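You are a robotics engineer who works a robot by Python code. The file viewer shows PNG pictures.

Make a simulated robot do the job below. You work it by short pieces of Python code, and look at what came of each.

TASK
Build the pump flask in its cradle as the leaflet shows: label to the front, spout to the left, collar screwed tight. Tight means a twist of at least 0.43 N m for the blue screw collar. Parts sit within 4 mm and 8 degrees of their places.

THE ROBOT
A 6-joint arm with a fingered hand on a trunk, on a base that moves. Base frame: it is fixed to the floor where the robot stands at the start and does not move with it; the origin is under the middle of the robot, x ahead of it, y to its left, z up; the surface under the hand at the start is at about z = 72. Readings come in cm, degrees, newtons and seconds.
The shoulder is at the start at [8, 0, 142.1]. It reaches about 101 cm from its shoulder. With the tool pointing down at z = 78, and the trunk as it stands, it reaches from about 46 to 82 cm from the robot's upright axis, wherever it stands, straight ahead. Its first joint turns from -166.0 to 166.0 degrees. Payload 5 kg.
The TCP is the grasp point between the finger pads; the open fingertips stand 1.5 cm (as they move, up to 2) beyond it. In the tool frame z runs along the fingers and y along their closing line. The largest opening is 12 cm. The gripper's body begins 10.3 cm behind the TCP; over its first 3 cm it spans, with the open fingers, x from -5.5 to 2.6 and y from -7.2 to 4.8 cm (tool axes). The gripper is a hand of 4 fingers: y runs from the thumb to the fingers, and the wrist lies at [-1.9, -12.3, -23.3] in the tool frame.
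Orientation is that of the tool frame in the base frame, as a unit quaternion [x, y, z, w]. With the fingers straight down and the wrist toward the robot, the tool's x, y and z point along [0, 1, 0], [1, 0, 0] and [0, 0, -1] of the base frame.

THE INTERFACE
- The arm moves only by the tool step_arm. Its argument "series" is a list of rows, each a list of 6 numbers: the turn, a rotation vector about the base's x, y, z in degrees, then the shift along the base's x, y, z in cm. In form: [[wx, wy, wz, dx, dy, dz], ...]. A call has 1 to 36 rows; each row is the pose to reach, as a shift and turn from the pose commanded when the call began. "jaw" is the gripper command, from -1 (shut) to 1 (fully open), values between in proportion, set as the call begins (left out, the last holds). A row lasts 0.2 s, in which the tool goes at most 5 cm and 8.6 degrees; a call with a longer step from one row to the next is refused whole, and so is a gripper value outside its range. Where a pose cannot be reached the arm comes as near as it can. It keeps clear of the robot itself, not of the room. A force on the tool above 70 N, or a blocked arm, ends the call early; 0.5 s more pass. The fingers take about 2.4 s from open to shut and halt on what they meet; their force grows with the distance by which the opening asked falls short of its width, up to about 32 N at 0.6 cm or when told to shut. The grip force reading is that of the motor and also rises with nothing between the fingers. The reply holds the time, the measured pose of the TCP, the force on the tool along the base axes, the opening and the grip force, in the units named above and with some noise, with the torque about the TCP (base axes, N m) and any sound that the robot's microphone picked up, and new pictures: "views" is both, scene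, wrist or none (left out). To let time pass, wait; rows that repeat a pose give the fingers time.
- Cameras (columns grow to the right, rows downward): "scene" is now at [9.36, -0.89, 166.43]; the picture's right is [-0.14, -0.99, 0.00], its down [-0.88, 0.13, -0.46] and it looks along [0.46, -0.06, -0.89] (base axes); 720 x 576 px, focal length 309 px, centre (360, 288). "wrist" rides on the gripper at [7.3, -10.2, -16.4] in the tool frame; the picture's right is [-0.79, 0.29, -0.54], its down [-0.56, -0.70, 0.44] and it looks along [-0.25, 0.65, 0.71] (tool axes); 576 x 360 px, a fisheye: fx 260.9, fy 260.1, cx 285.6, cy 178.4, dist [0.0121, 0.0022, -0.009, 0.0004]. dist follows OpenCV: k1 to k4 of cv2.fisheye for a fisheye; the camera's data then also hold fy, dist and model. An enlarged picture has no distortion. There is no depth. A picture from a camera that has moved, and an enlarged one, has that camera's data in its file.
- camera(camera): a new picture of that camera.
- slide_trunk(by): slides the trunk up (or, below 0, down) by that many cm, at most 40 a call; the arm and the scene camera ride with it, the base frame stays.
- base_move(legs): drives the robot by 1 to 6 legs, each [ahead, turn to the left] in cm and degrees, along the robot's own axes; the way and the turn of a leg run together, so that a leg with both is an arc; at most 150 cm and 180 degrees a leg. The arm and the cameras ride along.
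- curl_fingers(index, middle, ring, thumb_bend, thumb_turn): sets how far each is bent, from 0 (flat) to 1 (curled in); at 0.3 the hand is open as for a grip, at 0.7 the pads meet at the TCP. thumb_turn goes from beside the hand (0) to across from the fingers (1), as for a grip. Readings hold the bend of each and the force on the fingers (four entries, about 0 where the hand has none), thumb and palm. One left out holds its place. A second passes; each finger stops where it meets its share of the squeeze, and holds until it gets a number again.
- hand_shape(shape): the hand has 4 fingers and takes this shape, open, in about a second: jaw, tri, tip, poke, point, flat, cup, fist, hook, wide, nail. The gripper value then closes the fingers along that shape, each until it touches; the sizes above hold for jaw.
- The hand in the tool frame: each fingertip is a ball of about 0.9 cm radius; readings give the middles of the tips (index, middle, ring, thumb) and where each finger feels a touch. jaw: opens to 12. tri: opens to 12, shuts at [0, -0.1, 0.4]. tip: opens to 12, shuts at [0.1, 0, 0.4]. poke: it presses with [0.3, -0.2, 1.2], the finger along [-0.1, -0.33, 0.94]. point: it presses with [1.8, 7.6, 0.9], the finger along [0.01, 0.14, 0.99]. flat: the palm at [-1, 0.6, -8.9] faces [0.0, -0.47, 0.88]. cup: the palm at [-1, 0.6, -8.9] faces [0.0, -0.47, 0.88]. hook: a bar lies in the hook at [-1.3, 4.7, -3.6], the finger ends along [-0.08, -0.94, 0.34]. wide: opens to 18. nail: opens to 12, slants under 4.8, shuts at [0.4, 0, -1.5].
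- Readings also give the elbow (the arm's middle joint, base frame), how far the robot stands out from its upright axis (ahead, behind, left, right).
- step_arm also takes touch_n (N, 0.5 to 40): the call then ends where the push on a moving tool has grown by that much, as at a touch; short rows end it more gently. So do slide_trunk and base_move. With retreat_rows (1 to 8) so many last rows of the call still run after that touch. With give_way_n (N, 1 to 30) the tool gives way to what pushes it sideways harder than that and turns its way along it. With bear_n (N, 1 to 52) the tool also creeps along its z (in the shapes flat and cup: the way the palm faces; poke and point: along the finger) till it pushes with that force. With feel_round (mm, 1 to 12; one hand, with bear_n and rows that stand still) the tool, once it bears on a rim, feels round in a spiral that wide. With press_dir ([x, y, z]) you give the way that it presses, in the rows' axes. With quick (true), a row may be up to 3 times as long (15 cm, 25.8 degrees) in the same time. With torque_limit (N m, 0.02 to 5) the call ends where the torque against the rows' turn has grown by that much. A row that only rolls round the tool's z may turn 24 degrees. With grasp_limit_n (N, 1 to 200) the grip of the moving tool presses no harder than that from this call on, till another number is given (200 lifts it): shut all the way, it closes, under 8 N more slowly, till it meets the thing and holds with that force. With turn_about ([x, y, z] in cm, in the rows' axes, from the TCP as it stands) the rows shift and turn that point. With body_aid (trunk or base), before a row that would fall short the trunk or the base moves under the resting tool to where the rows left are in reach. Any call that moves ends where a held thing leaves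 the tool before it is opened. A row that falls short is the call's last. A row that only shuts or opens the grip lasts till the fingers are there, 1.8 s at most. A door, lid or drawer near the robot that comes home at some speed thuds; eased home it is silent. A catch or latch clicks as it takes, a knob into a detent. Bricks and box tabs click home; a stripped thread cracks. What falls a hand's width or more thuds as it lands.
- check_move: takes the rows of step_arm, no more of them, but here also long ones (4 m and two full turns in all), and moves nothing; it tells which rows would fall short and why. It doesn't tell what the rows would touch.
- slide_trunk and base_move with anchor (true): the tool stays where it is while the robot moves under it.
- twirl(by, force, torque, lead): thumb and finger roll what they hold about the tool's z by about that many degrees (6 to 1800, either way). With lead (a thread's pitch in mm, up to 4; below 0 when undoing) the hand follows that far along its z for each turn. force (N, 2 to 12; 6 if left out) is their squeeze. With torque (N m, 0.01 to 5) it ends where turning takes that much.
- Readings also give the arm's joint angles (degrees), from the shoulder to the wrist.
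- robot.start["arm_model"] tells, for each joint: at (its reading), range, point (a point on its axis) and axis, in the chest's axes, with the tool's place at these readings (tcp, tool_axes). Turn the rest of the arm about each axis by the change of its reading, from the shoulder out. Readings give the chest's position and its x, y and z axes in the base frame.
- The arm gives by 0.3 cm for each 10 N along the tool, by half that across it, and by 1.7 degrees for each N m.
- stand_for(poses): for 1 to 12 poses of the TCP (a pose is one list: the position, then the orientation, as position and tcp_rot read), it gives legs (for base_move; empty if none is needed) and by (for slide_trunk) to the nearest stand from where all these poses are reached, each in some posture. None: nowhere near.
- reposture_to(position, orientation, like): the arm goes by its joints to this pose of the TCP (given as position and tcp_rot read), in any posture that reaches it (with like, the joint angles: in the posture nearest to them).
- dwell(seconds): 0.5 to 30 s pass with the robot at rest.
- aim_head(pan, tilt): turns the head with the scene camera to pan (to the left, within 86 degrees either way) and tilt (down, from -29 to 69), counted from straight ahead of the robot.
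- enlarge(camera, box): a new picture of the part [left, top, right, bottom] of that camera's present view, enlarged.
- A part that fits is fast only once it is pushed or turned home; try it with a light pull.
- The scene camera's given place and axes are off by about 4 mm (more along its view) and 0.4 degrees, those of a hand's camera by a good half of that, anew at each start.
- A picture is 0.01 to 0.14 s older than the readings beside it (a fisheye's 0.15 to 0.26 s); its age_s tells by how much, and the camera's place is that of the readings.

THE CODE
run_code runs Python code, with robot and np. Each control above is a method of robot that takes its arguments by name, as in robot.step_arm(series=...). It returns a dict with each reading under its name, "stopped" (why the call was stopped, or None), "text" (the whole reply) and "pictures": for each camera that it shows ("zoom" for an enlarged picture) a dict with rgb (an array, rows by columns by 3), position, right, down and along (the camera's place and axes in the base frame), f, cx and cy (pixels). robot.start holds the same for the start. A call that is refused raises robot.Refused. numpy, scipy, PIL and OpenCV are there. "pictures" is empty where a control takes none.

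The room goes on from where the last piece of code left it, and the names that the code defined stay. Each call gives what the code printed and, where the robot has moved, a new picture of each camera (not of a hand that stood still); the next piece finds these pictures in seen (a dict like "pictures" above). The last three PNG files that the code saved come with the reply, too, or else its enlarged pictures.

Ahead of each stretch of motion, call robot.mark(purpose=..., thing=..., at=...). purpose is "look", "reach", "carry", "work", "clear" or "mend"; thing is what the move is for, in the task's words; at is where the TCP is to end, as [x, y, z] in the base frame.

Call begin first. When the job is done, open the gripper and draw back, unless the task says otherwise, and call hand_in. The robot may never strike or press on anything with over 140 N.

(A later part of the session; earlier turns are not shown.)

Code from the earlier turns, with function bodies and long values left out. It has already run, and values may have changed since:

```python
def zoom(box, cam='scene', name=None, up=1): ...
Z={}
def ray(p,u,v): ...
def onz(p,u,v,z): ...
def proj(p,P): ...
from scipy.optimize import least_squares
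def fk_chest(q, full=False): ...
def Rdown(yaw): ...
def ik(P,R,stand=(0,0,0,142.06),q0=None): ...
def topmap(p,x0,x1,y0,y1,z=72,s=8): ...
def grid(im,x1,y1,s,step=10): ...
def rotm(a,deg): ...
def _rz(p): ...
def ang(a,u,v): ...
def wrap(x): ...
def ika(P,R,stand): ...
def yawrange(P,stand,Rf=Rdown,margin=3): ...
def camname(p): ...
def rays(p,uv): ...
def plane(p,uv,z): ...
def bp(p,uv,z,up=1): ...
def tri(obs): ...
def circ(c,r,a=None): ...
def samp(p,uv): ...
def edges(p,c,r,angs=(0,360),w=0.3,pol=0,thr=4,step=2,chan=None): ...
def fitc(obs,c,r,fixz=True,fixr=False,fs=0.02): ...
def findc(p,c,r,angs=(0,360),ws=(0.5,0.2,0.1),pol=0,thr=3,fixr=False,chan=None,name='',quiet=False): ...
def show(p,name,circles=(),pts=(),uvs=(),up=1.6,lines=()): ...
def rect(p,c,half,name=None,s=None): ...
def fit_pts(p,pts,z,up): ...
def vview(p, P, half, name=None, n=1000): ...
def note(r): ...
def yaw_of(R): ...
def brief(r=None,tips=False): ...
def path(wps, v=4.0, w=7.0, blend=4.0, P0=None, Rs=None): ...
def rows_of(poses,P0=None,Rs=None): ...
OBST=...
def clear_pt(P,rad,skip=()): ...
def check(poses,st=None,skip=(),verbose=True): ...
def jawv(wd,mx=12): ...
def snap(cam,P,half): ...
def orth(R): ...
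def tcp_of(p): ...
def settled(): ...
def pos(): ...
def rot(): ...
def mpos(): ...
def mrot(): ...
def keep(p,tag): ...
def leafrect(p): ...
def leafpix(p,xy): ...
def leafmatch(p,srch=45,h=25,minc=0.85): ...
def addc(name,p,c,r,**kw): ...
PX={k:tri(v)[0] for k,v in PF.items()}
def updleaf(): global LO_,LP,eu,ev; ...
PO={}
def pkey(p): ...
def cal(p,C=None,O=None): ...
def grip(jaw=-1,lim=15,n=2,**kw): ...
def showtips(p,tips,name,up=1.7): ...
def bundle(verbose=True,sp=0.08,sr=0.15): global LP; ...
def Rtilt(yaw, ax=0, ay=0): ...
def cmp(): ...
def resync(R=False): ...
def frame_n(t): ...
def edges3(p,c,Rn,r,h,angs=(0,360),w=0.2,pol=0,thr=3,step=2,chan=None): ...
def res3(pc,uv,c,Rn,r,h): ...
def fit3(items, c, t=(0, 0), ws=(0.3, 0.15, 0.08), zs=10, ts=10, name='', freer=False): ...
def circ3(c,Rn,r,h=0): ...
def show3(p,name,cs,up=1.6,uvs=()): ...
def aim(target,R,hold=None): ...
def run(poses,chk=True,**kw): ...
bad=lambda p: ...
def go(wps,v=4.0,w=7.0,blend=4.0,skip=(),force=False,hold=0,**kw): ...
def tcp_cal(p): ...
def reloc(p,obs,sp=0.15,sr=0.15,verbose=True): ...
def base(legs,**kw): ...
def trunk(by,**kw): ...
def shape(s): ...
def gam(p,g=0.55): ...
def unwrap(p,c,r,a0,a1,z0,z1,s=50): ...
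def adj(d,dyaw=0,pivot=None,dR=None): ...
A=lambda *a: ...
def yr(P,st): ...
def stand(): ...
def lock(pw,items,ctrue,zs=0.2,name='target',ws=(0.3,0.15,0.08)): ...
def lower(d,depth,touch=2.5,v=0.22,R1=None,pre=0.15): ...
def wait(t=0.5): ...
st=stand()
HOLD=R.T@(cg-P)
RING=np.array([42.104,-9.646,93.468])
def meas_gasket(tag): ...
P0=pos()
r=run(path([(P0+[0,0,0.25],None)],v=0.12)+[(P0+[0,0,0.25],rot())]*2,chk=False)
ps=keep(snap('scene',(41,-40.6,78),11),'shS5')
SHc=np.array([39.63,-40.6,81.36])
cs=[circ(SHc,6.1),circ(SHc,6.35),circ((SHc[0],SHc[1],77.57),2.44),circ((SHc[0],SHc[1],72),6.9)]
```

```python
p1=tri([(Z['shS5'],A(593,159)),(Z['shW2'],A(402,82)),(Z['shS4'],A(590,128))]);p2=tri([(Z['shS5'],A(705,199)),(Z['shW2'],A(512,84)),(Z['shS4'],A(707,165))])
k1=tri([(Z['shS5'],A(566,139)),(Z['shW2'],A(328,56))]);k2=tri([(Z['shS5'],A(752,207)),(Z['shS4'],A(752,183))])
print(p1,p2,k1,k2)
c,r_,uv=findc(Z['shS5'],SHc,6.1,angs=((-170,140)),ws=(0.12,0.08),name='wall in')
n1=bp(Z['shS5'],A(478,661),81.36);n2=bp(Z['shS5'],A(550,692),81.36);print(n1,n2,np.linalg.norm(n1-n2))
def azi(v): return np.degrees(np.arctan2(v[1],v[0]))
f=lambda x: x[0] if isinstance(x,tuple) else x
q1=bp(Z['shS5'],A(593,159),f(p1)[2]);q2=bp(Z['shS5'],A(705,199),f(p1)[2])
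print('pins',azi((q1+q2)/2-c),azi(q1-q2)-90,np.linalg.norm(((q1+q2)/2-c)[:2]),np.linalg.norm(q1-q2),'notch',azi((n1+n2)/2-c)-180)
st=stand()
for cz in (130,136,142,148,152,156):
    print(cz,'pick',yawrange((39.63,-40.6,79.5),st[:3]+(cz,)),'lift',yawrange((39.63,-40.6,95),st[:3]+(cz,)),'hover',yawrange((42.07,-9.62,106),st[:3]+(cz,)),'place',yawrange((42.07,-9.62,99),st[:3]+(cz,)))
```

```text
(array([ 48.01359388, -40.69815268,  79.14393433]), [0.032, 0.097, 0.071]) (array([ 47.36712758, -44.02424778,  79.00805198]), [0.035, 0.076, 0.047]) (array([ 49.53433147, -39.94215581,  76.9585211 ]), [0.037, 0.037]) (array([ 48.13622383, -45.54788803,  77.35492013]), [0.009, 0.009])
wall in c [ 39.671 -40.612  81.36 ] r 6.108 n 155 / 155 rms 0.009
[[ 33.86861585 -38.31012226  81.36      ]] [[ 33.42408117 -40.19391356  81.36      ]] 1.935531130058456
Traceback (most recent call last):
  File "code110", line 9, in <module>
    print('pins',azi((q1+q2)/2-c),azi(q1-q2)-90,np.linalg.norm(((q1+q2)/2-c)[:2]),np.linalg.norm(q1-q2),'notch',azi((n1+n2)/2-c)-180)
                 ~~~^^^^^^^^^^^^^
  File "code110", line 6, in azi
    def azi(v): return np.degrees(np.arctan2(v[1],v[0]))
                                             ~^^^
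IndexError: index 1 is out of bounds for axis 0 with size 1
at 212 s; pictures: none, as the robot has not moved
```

```python
def azi(v): v=np.ravel(v);return float(np.degrees(np.arctan2(v[1],v[0])))
q1=bp(Z['shS5'],A(593,159),79.08)[0];q2=bp(Z['shS5'],A(705,199),79.08)[0]
print('pins',azi((q1+q2)/2-c),azi(q1-q2)-90,np.linalg.norm(((q1+q2)/2-c)[:2]),np.linalg.norm(q1-q2),'notch',azi((n1+n2)/2-c)-180)
SHc=c.copy()
st=stand()
for cz in (130,136,142,148,152,156):
    print(cz,'pick',yawrange((39.63,-40.6,79.5),st[:3]+(cz,)),'lift',yawrange((39.63,-40.6,95),st[:3]+(cz,)),'hover',yawrange((42.07,-9.62,106),st[:3]+(cz,)),'place',yawrange((42.07,-9.62,99),st[:3]+(cz,)))
```

```text
pins -12.265231011984667 -12.033436269090728 8.242800195131842 3.3927707337026747 notch -12.722527405438854
130 pick [(-70, 60)] lift - hover - place -
136 pick [(-90, 80)] lift [(-50, 30)] hover - place [(0, 70)]
142 pick [(-100, -40), (10, 90)] lift [(-60, 50)] hover [(0, 60)] place [(-20, 90)]
148 pick [(-130, -30), (0, 130)] lift [(-80, 70)] hover [(-20, 90)] place [(-40, 110)]
152 pick [(-160, 160)] lift [(-90, -30), (0, 80)] hover [(-30, 100)] place [(-50, 120)]
156 pick [(-160, 140)] lift [(-100, -40), (10, 90)] hover [(-40, 110)] place [(-60, 130)]
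at 212 s; pictures: none, as the robot has not moved
```

```python
OBST['stack']=('cyl',42.07,-9.62,6.7,97.1)
st=stand()
for cz in (148,152,156):
    s2=st[:3]+(cz,)
    Rk=Rdown(55);Tk=np.r_[SHc[:2],80.2]-Rk@np.array([-0.7,0,0])
    Rp=Rdown(-19);Tp=np.array([42.07,-9.62,106.5])-Rp@np.array([-0.7,0,0])
    print(cz)
    check(path([(Tk+[0,0,6],None),((45,-26,103),15),((44,-18,106.5),-2),(Tp,Rp),(Tp-[0,0,6],Rp)],P0=Tk,Rs=Rk),st=s2,skip=('shoulder',))
    check(path([(pos()+[0,0,3+cz-148],None),((42,-25,100),15),(Tk+[0,0,6],Rk),(Tk,Rk)],P0=pos()+[0,0,cz-148]),st=s2,skip=('stack',))
```

```text
148
n 16 joint margin (np.float64(7.5), 12, [-25.0, 14.0, 0.0, 119.0, -32.0, -107.0, 40.0]) arm clear (np.float64(9.9), 15, 'palm', 'stack') open-finger clear (np.float64(1.9), 15, 'stack')
n 16 joint margin (np.float64(10.0), 9, [23.0, -6.0, 0.0, 119.0, 23.0, -84.0, -37.0]) arm clear (np.float64(4.7), 15, 'palm', 'shoulder') open-finger clear (np.float64(-2.4), 15, 'shoulder')
152
n 16 joint margin (np.float64(11.5), 4, [27.0, -4.0, 0.0, 111.0, 27.0, -81.0, -47.0]) arm clear (np.float64(9.9), 15, 'palm', 'stack') open-finger clear (np.float64(1.9), 15, 'stack')
n 16 joint margin (np.float64(8.3), 8, [17.0, -7.0, 0.0, 118.0, 17.0, -77.0, -27.0]) arm clear (np.float64(4.7), 15, 'palm', 'shoulder') open-finger clear (np.float64(-2.4), 15, 'shoulder')
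156
n 16 joint margin (np.float64(10.5), 5, [21.0, -5.0, 0.0, 109.0, 22.0, -74.0, -36.0]) arm clear (np.float64(9.9), 15, 'palm', 'stack') open-finger clear (np.float64(1.9), 15, 'stack')
n 16 joint margin (np.float64(7.3), 8, [17.0, -8.0, 0.0, 112.0, 17.0, -71.0, -29.0]) arm clear (np.float64(4.7), 15, 'palm', 'shoulder') open-finger clear (np.float64(-2.4), 15, 'shoulder')
at 212 s; pictures: none, as the robot has not moved
```

```python
robot.mark(purpose='clear',thing='orange gasket',at=[42.1,-9.6,101.5])
resync()
r=run([(pos(),rot())]*2,jaw=jawv(8.5),chk=False);brief(r)
robot.mark(purpose='reach',thing='grey shoulder',at=list(Tk.round(1)))
r=go([(pos()+[0,0,3.5],None),((42.5,-25,100),15),(Tk+[0,0,5],Rk)],skip=('stack',),jaw=1,grasp_limit_n=200,blend=2.5)
shape('wide')
ps=keep(snap('scene',(42.07,-9.62,95),8.5),'s52');pw=keep(snap('wrist',(39.7,-40.6,79),10),'w52')
cr,Rn,E=fit3([(ps,4.64,0,(130,400),0)],RING,name='ring',zs=0.005)
cg,Rn2,E=fit3([(ps,2.35,0,(100,300),0)],(42.1,-9.62,97.0),name='gasket',zs=0.005,ts=1)
show3(ps,'a.png',[circ3(cr,Rn,4.64),circ3(cg,Rn2,2.35)])
cw,r_,uv=findc(pw,SHc,6.1,ws=(0.2,0.1),angs=(20,200),fixr=True,name='wall');show3(pw,'b.png',[circ(cw,6.1)])
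```

```text
t213.6 p[42.54, -9.49, 97.78] yaw-21.8 zax[-0.2  0. ] F[0.3, -0.8, 0.1] T[-0.02, 0.02, -0.01] w8.75 gf0.1 ff[0.0, 0.0, 0.0, 0.1, 0.1, 0.0] stop=None
   > mean force: [0.03, -0.08, -0.03]
   > joints allow a turn about the tool's z of: [30.0, -140.0]
n 14 joint margin (np.float64(10.2), 9, [25.0, -5.0, 0.0, 117.0, 25.0, -84.0, -41.0]) arm clear (np.float64(9.7), 13, 'palm', 'shoulder') open-finger clear (np.float64(1.7), 13, 'shoulder')
t216.8 p[39.39, -40.49, 85.0] yaw55.0 zax[0.  0.1] F[0.3, -0.6, 0.6] T[-0.01, 0.01, 0.01] w11.44 gf0.0 ff[0.1, 0.0, 0.0, 0.0, 0.0, 0.0] stop=None
   > joints allow a turn about the tool's z of: [170.0, -50.0]
t217.7 p[39.42, -40.44, 85.05] yaw54.8 zax[-0.1 -0.2] F[1.3, 0.1, 0.7] T[0.04, 0.01, 0.03] w17.82 gf0.1 ff[0.1, 0.0, 0.0, 0.1, 0.0, 0.0] stop=None
   tips [[0.84, 9.78, -1.87], [-1.45, 9.88, -1.76], [-3.63, 9.33, -1.88], [-0.12, -9.99, -1.88]] bend [0.14, 0.16, 0.17, 0.0, 1.0]
ring c [42.219 -9.654 93.468] tilt(rx,ry) [-1.49 -0.61] dr 0.0 n 121 [127] rms 0.01
gasket c [42.249 -9.641 97.   ] tilt(rx,ry) [-0.09 -0.38] dr -0.0 n 96 [100] rms 0.006
wall c [ 39.818 -40.51   81.36 ] r 6.1 n 70 / 86 rms 0.012
at 218 s; pictures: scene, wrist, a.png, b.png
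```

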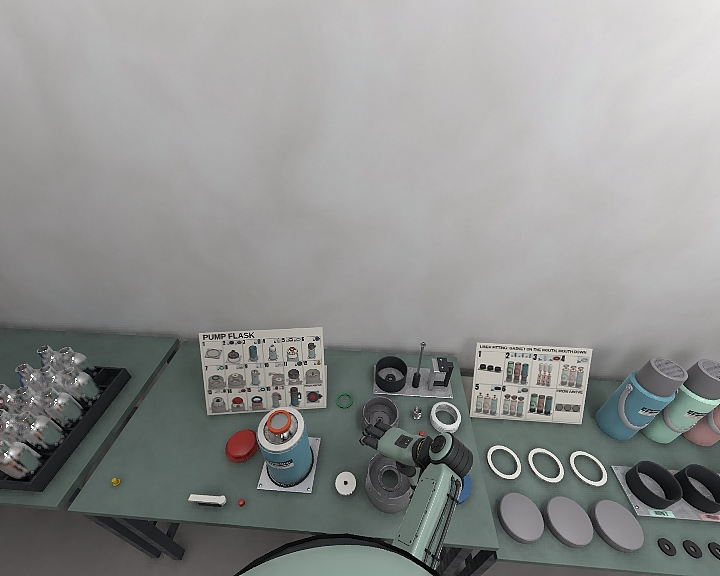

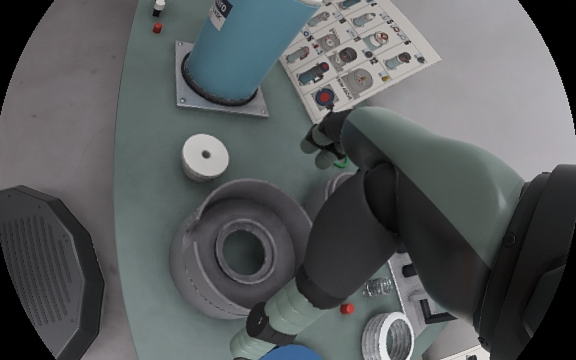

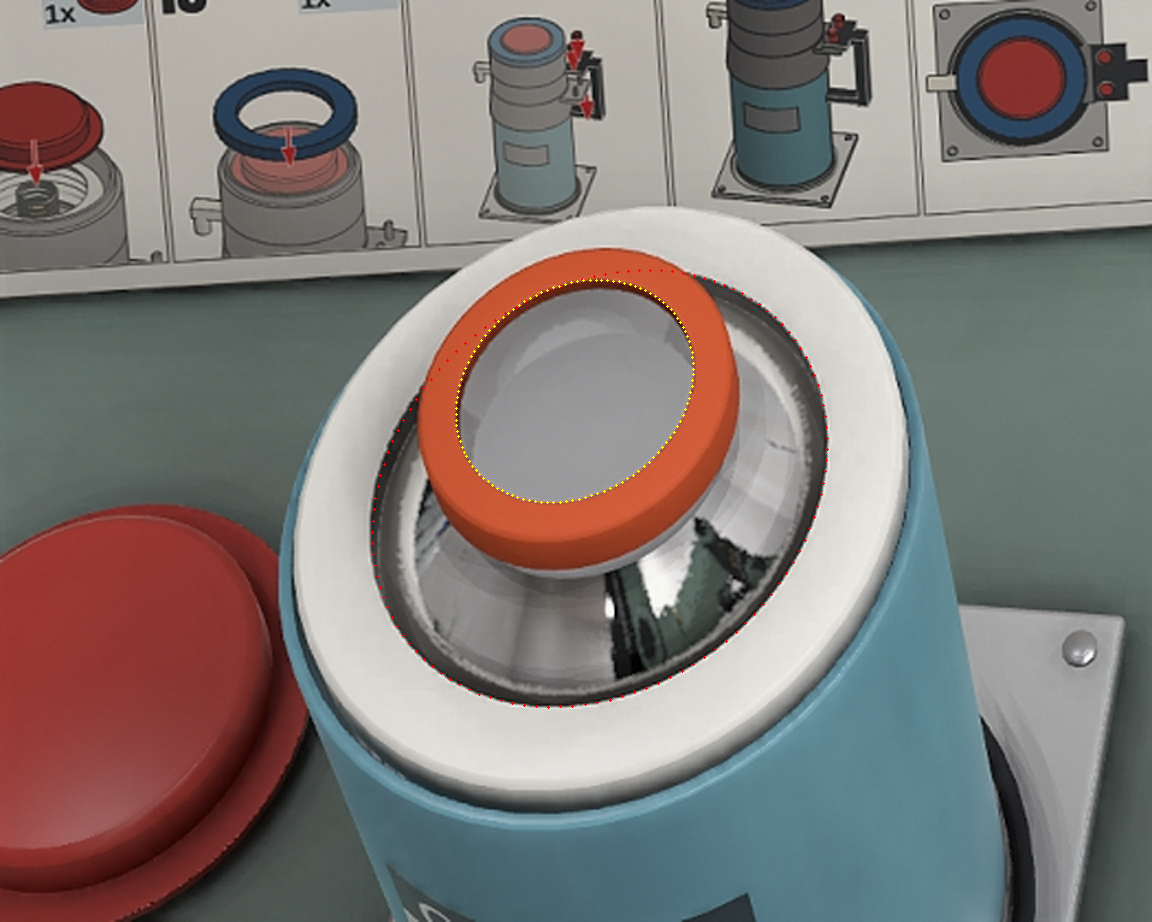

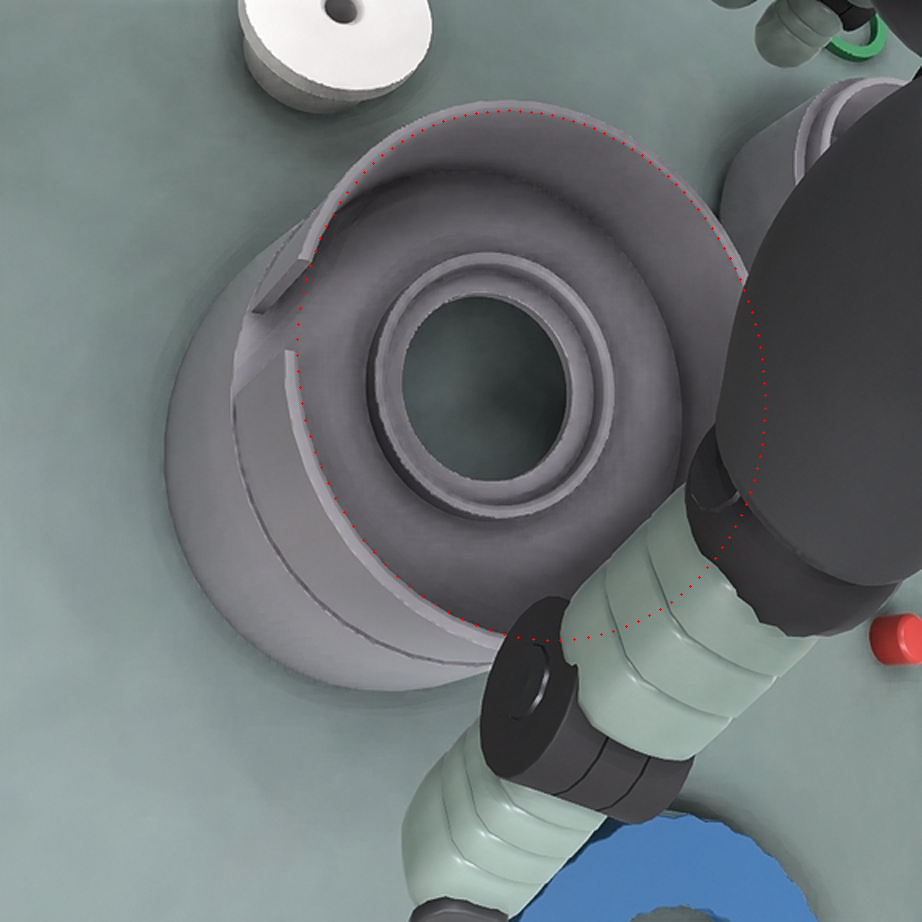

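```python
PO.clear()
print(PX)
for k in ['s42','s45','s50','s51','s52']:
    p=Z[k];print(k,p['position'].round(2))
    cs,_,E=fit3([(p,6.6,0,(175,300),0)],(42.07,-9.62,92.45),zs=0.005,ts=0.05,ws=(0.12,0.08),name='  shell out')
    cr,Rn,E=fit3([(p,4.64,0,(175,370),0)],RING,name='  ring',zs=0.005,ts=0.05)
v1=vview(Z['s45'],(42.07,-9.62,93),8.5,'a.png');v2=vview(Z['s52'],(42.07,-9.62,93),8.5,'b.png')
```

```text
{'rFL': array([48.79146761, -1.85878446, 72.68622002]), 'rFR': array([ 49.71011767, -16.24908156,  72.69717972]), 'rNL': array([34.38858645, -2.79192725, 72.69449608]), 'rNR': array([ 35.36367085, -17.18423774,  72.6868755 ])}
s42 [  2.88 -36.02 175.65]
  shell out c [42.111 -9.547 92.45 ] tilt(rx,ry) [ 0. -0.] dr -0.0 n 48 [58] rms 0.015
  ring c [42.211 -9.558 93.468] tilt(rx,ry) [-0.    0.01] dr -0.0 n 69 [79] rms 0.018
s45 [  2.87 -36.02 175.65]
  shell out c [42.25  -9.556 92.45 ] tilt(rx,ry) [-0.  0.] dr 0.0 n 47 [55] rms 0.015
  ring c [42.105 -9.66  93.468] tilt(rx,ry) [-0.   -0.01] dr 0.0 n 98 [98] rms 0.009
s50 [  2.86 -36.02 175.71]
  shell out c [42.243 -9.566 92.45 ] tilt(rx,ry) [ 0. -0.] dr -0.0 n 28 [39] rms 0.01
  ring c [42.103 -9.685 93.468] tilt(rx,ry) [-0.01 -0.01] dr 0.0 n 86 [89] rms 0.008
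s51 [  2.85 -36.03 175.71]
  shell out c [42.244 -9.563 92.45 ] tilt(rx,ry) [0. 0.] dr -0.0 n 28 [39] rms 0.009
  ring c [42.126 -9.693 93.468] tilt(rx,ry) [-0. -0.] dr 0.0 n 77 [81] rms 0.008
s52 [  2.88 -36.04 175.71]
  shell out c [42.259 -9.566 92.45 ] tilt(rx,ry) [-0.  0.] dr 0.0 n 58 [62] rms 0.012
  ring c [42.247 -9.637 93.468] tilt(rx,ry) [-0.01 -0.03] dr 0.0 n 84 [93] rms 0.015
vview px/cm 58.82 angle from vertical 30.1 dist 95.4
vview px/cm 58.82 angle from vertical 30.1 dist 95.4
at 218 s; pictures: a.png, b.png
```

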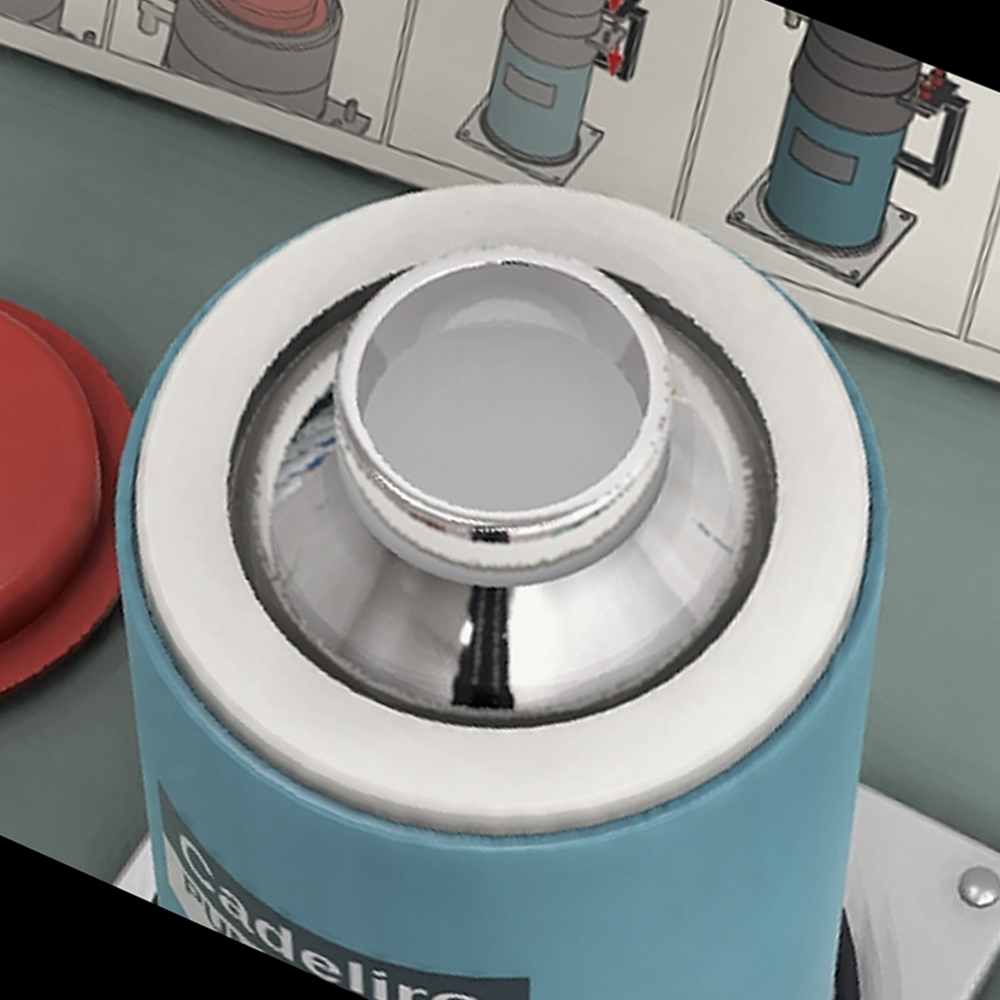

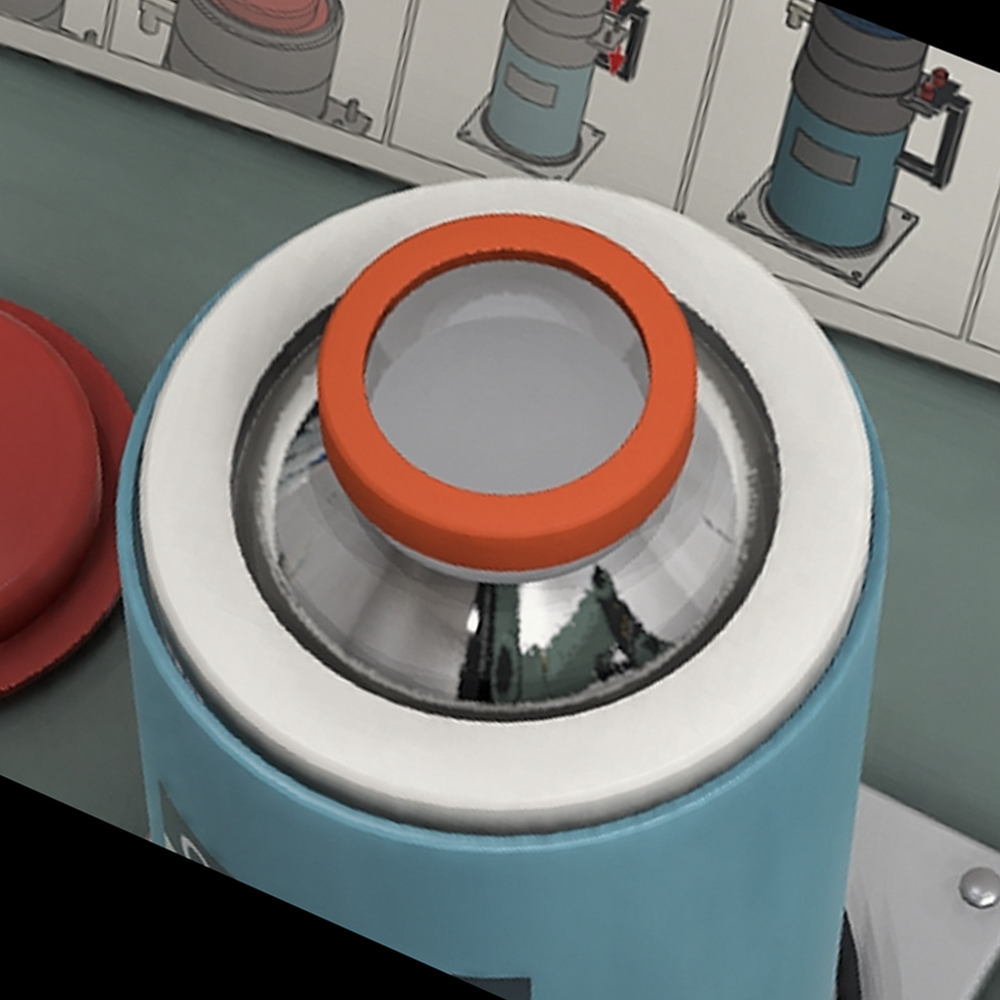

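```python
resync();P,R=settled();print(R.T@(cw-P))
Rk=Rtilt(55,0.0)
T=np.r_[cw[:2],80.25]-Rk@np.array([-0.7,0.12,0])
r=go([(T,Rk)],v=1.2,jaw=jawv(14.4,18),hold=1,skip=('shoulder',));brief(r,True)
r=grip(-1,20,n=2)
pw=keep(snap('wrist',(39.7,-40.6,79),10),'w53');P,R=settled()
cw2,Rn,E=fit3([(pw,6.1,0,((30,155),(180,205)),0),(pw,2.44,77.57-81.36,(20,260),0)],cw,zs=0.1,name='wall');print(R.T@(cw2-P));show3(pw,'b.png',[circ3(cw2,Rn,6.1),circ3(cw2,Rn,2.44,77.57-81.36)])
```

```text
[-0.21984405  0.21141178  3.73265639]
n 7 joint margin (np.float64(15.6), 5, [40.0, 0.0, 0.0, 91.0, 36.0, -84.0, -81.0]) arm clear (np.float64(14.6), 6, 'palm', 'upper') open-finger clear (np.float64(6.1), 6, 'upper')
t219.8 p[39.15, -39.8, 80.2] yaw54.8 zax[-0.1 -0.2] F[-0.4, 0.2, -0.4] T[0.01, 0.03, -0.01] w14.44 gf0.1 ff[0.0, 0.0, 0.0, 0.1, 0.1, 0.0] stop=None
   > joints allow a turn about the tool's z of: [190.0, -80.0]
t219.8 p[39.15, -39.8, 80.2] yaw54.8 zax[-0.1 -0.2] F[-0.4, 0.2, -0.4] T[0.01, 0.03, -0.01] w14.44 gf0.1 ff[0.0, 0.0, 0.0, 0.1, 0.1, 0.0] stop=None
   tips [[0.85, 8.08, -0.41], [-1.38, 8.01, -0.26], [-3.66, 8.22, -0.73], [0.06, -8.18, -0.46]] bend [0.25, 0.25, 0.24, 0.0, 1.0]
   > joints allow a turn about the tool's z of: [190.0, -80.0]
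t221.3 p[39.08, -39.86, 80.32] yaw55.0 zax[0.1 0.2] F[-0.8, -0.2, 2.6] T[0.2, -0.04, 0.06] w12.47 gf20.1 ff[14.1, 6.8, 3.3, 0.0, 23.7, 0.0] stop=None
   tips [[0.8, 7.04, 0.28], [-1.39, 6.98, 0.46], [-3.55, 6.47, -0.04], [0.02, -7.15, 0.13]] bend [0.29, 0.3, 0.33, 0.37, 0.97]
   > mean force: [0.05, 0.38, 1.34]
   > touch: [[0.74, 6.08, -1.24], [-1.38, 6.26, 0.4], [-3.34, 5.92, 0.05], [-0.1, -6.31, -1.23]]
   > joints allow a turn about the tool's z of: [190.0, -80.0]
wall c [ 39.7   -40.44   81.683] tilt(rx,ry) [-3.88 -1.96] dr -0.0 n 141 [58, 116] rms 0.019
[-0.55128267  0.04267    -1.2750618 ]
at 221 s; pictures: scene, wrist, b.png
```

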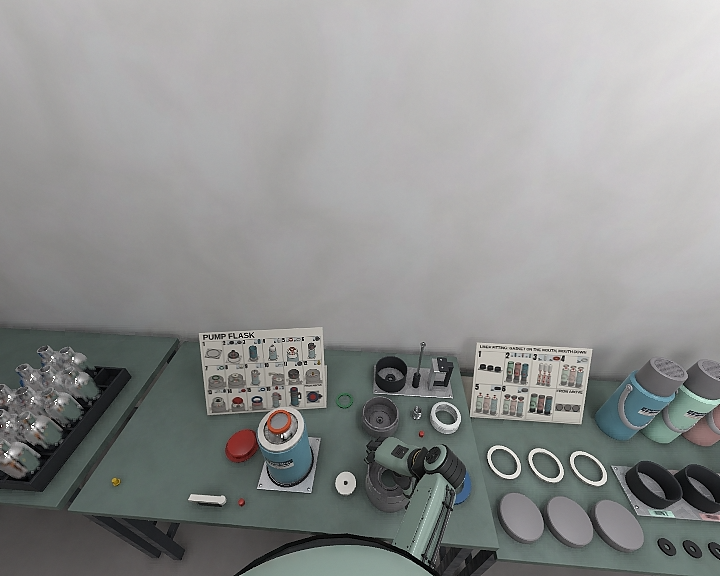

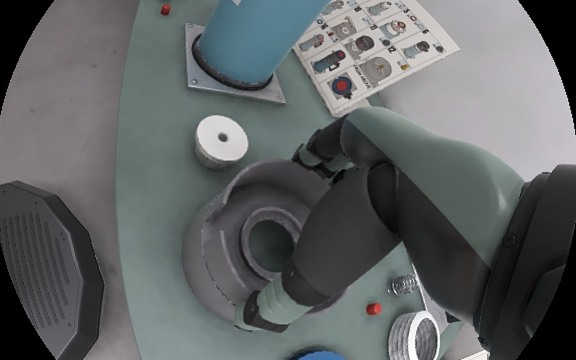

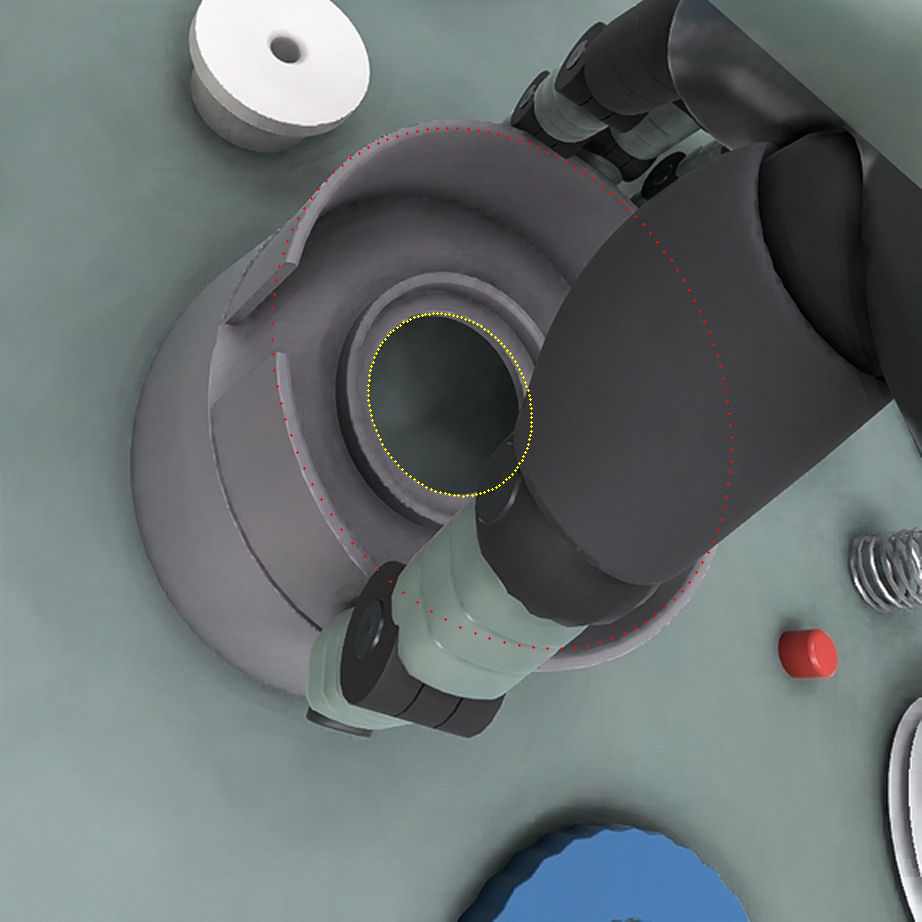

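```python
robot.mark(purpose='carry',thing='grey shoulder',at=[42.4,-9.0,100.2])
resync()
ps=path([(pos()+[0,0,2.5],None)],v=0.6)
r=run(ps+[ps[-1]]*3,chk=False);brief(r,True)
pw=keep(snap('wrist',pos()+[0.5,-0.5,-1],10),'w54');psn=keep(snap('scene',pos()+[0.5,-0.5,-1],10),'s54');P,R=settled()
cw2,Rn,E=fit3([(pw,6.33,0,((75,125),(275,315)),0),(pw,6.1,0,((135,155),(180,205)),0),(pw,2.44,77.57-81.36,(60,230),0)],P+R@np.array([-0.55,0.04,-1.1]),zs=0.1,ws=(0.15,0.1,0.06),name='wall');print(R.T@(cw2-P))
cc=[circ3(cw2,Rn,6.1),circ3(cw2,Rn,6.33),circ3(cw2,Rn,2.44,77.57-81.36),circ3(cw2,Rn,6.9,72-81.36)]
show3(pw,'b.png',cc);show3(psn,'a.png',cc)
```

```text
t223.4 p[39.19, -39.87, 82.79] yaw54.8 zax[-0.1 -0.1] F[-0.8, 0.9, -1.6] T[0.03, -0.01, -0.02] w11.42 gf20.1 ff[14.7, 8.8, 4.6, 0.0, 27.2, 0.0] stop=None
   tips [[0.8, 7.04, 0.28], [-1.45, 7.15, 0.44], [-3.56, 6.6, 0.05], [0.02, -7.15, 0.13]] bend [0.29, 0.29, 0.32, 0.35, 0.97]
   > mean force: [0.16, -0.07, -1.67]
   > touch: [[0.72, 6.3, -0.98], [-1.47, 6.49, 0.44], [-3.37, 6.05, 0.13], [-0.12, -6.17, -1.1]]
   > joints allow a turn about the tool's z of: [170.0, -60.0]
wall c [ 39.383 -40.666  84.009] tilt(rx,ry) [2.56 1.67] dr 0.0 n 95 [17, 23, 62] rms 0.02
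[-0.57653944 -0.1328076  -1.15499036]
at 223 s; pictures: scene, wrist, b.png, a.png
```

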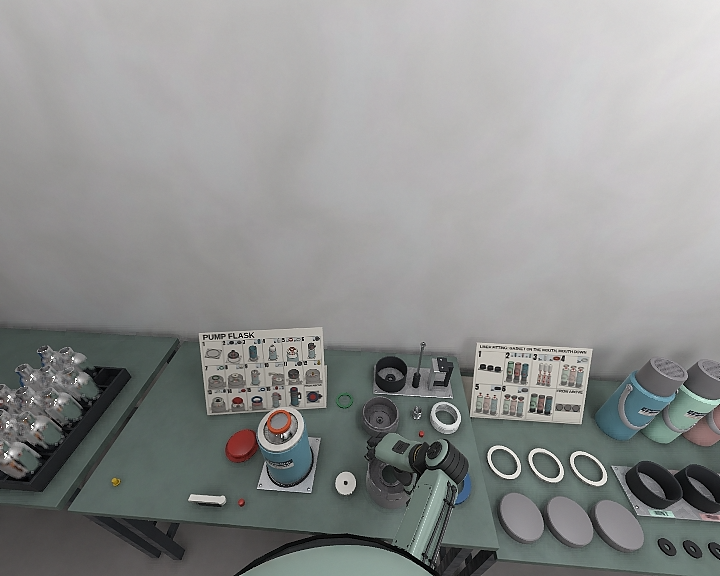

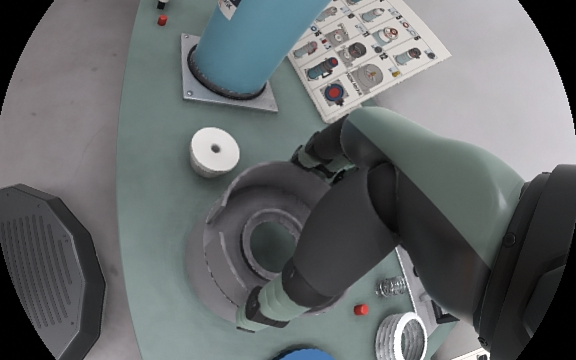

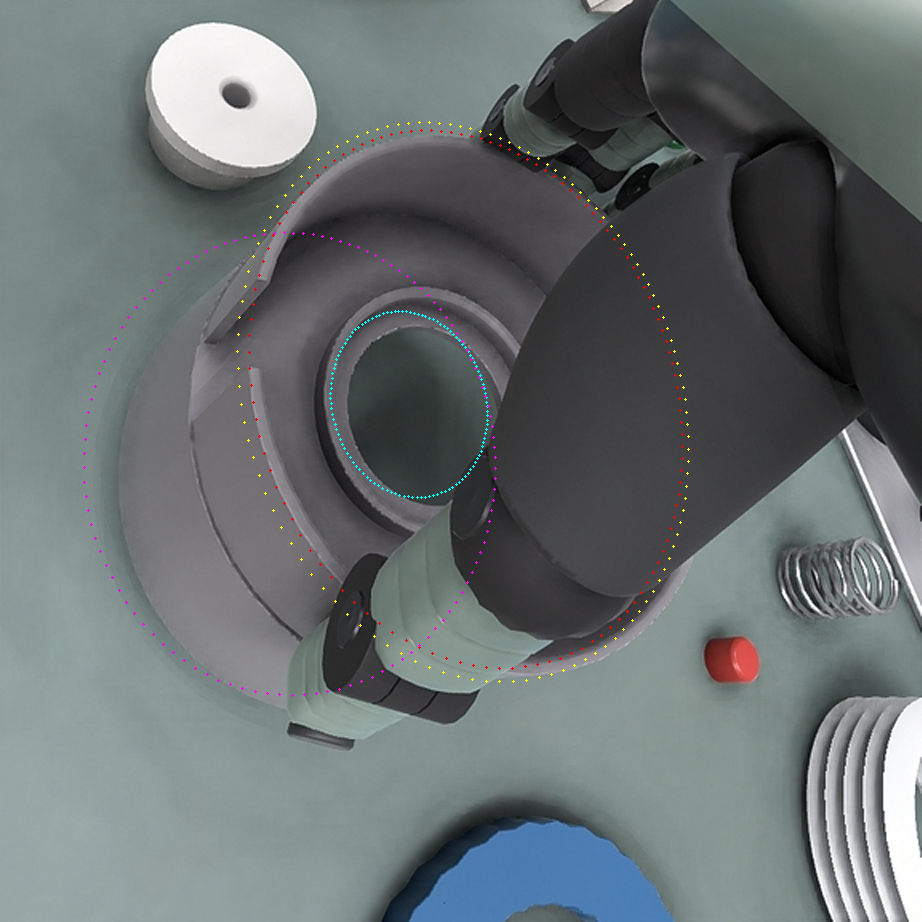

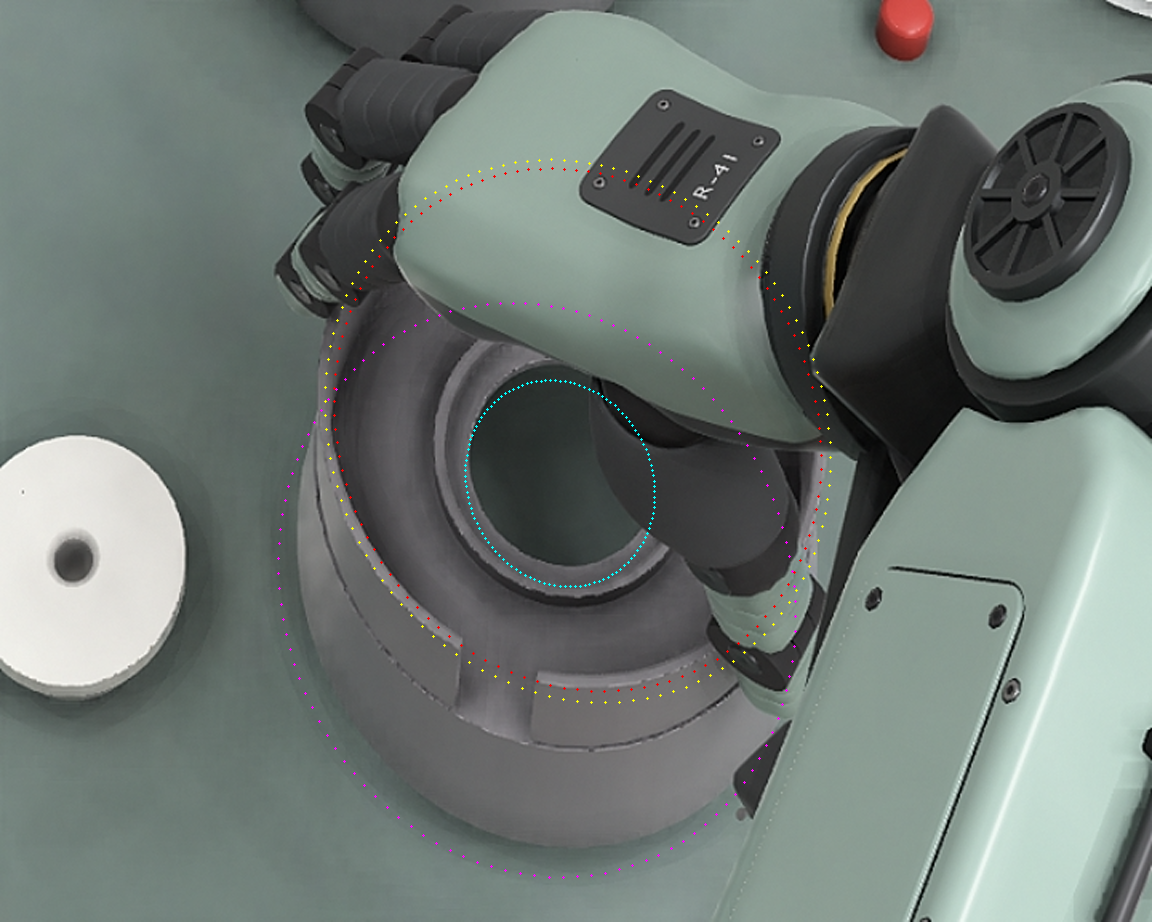

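```python
def fitm(obs,c,t=(0,0),zs=10,ts=30,name=''):
    x0=np.r_[c,t].astype(float)
    ob=[(cal(p),np.array(uv,float)/1.6,r,h) for p,r,h,uv in obs]
    def f(x):
        Rn=frame_n(x[3:5]);return np.r_[np.concatenate([res3(pc,uv,x[:3],Rn,r,h) for pc,uv,r,h in ob]),(x[2]-x0[2])/zs*0.03,(x[3:]-x0[3:])/ts*0.03]
    s=least_squares(f,x0,loss='soft_l1',f_scale=0.04);print(name,'c',s.x[:3].round(2),'tilt',s.x[3:].round(2),'rms',f(s.x)[:-3].std().round(3));return s.x[:3],s.x[3:]
pw,psn=Z['w54'],Z['s54']
c0,t0=fitm([(pw,2.44,-3.79,[(347,410),(362,350),(410,326),(400,498),(360,465)]),(psn,2.44,-3.79,[(470,450),(485,395),(500,535),(560,566),(620,550)]),
 (pw,6.1,0,[(268,279),(259,368),(340,575)]),(psn,6.1,0,[(462,637),(538,673),(700,655)]),
 (pw,6.9,-9.36,[(119,470),(140,370),(150,600),(220,680)]),(psn,6.9,-9.36,[(298,545),(340,720),(450,820),(580,847),(690,820)])],cw2)
cw2,Rn,E=fit3([(pw,6.1,0,((135,155),(180,205)),0),(pw,2.44,-3.79,(60,230),0),(psn,2.44,-3.79,(40,220),0),(psn,6.1,0,((100,155),(180,215)),0),(psn,6.9,-9.36,(110,210),0),(pw,6.9,-9.36,(150,240),0)],c0,t=t0,ws=(0.1,0.06),name='wall');print(R.T@(cw2-P), np.degrees(R.T@Rn[:,2]))
cc=[circ3(cw2,Rn,6.1),circ3(cw2,Rn,6.33),circ3(cw2,Rn,2.44,77.57-81.36),circ3(cw2,Rn,6.9,72-81.36)]
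show3(pw,'b.png',cc);show3(psn,'a.png',cc)
```

```text
c [ 40.   -40.62  83.14] tilt [-0.25 -0.88] rms 0.08
wall c [ 40.036 -40.521  83.17 ] tilt(rx,ry) [-1.11 -0.6 ] dr -0.0 n 244 [23, 41, 90, 46, 32, 19] rms 0.016
[-1.02495463  0.3629093  -0.31679879] [  1.04460442   0.45181248 -57.28447449]
at 223 s; pictures: b.png, a.png
```

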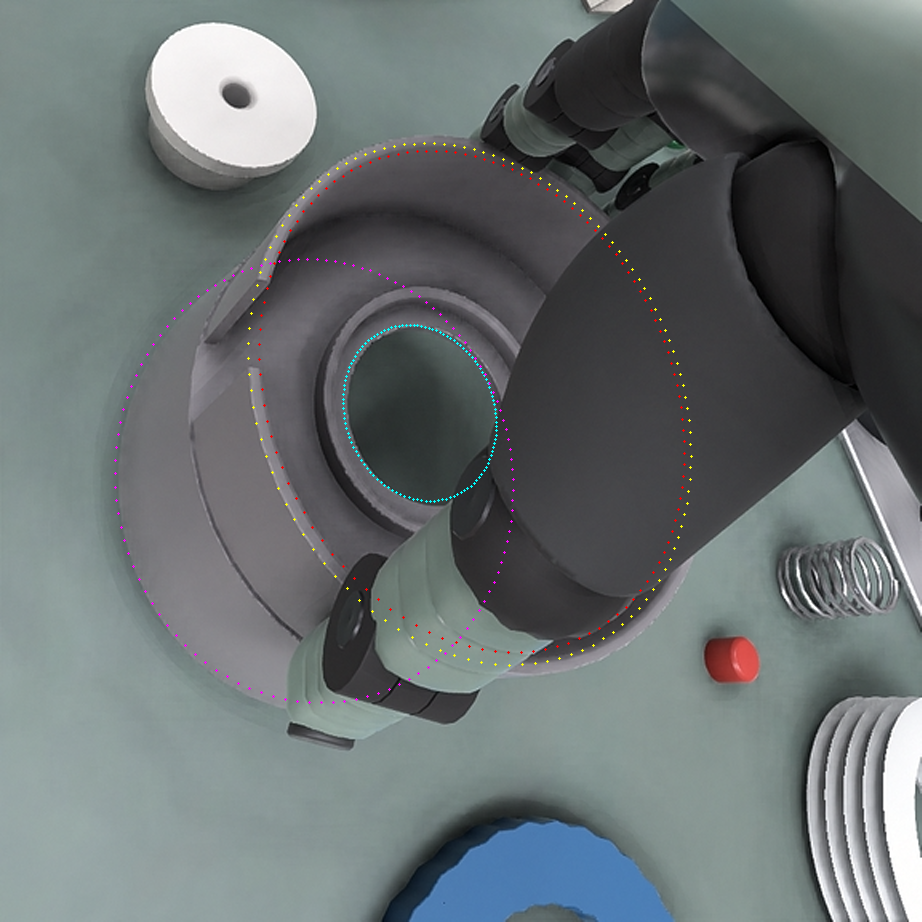

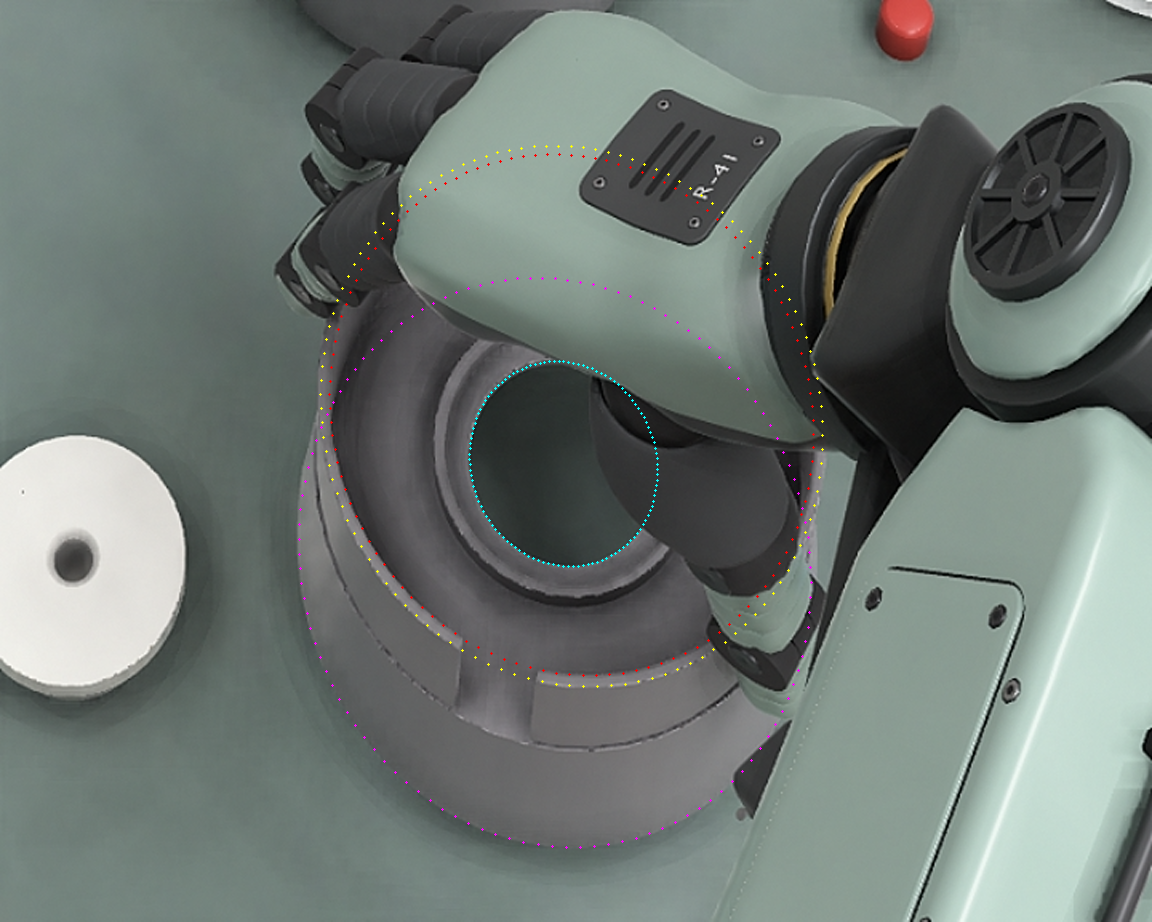

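```python
c0,t0=fitm([(pw,2.44,-3.79,[(347,410),(362,350),(410,326),(400,498),(360,465)]),
 (pw,6.1,0,[(268,279),(259,368),(340,575)]),(pw,6.33,0,[(430,135),(370,148),(310,188),(560,673),(620,653),(680,597),(250,368)]),
 (pw,6.9,-9.36,[(119,470),(140,370),(150,600),(220,680)])],cw2,name='wrist')
cW,RW,E=fit3([(pw,6.33,0,((80,130),(280,320)),0),(pw,6.1,0,((140,155),(180,205)),0),(pw,2.44,-3.79,(60,230),0),(pw,6.9,-9.36,(160,240),0)],c0,t=t0,ws=(0.1,0.06),name='wrist');print(R.T@(cW-P), np.degrees(R.T@RW[:,2]))
cS,RS,E=fit3([(psn,2.44,-3.79,(40,220),0),(psn,6.1,0,((100,155),(180,215)),0),(psn,6.9,-9.36,(110,210),0)],(39.75,-40.5,83.85),t=(-1,-0.6),zs=0.005,ws=(0.12,0.06),name='scene')
show3(pw,'b.png',[circ3(cW,RW,6.1),circ3(cW,RW,6.33),circ3(cW,RW,2.44,77.57-81.36),circ3(cW,RW,6.9,72-81.36)])
n1=bp(psn,A(461,641),cS[2])[0];n2=bp(psn,A(538,679),cS[2])[0];print('notch',azi((n1+n2)/2-cS)-180)
n1=bp(pw,A(263,278),cW[2])[0];n2=bp(pw,A(254,368),cW[2])[0];print('notch w',azi((n1+n2)/2-cW)-180)
```

```text
wrist c [ 39.72 -40.76  83.93] tilt [-0.86 -1.69] rms 0.063
wrist c [ 39.691 -40.711  83.902] tilt(rx,ry) [-1.54 -2.34] dr -0.0 n 155 [36, 16, 83, 35] rms 0.017
[-0.85388138  0.0076922  -1.04786307] [  2.71165747  -0.20425003 -57.23121129]
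scene c [ 39.793 -40.509  83.85 ] tilt(rx,ry) [-1.02 -0.75] dr -0.0 n 165 [90, 46, 30] rms 0.014
notch -13.025780403067671
notch w -12.943399909829395
at 223 s; pictures: b.png
```

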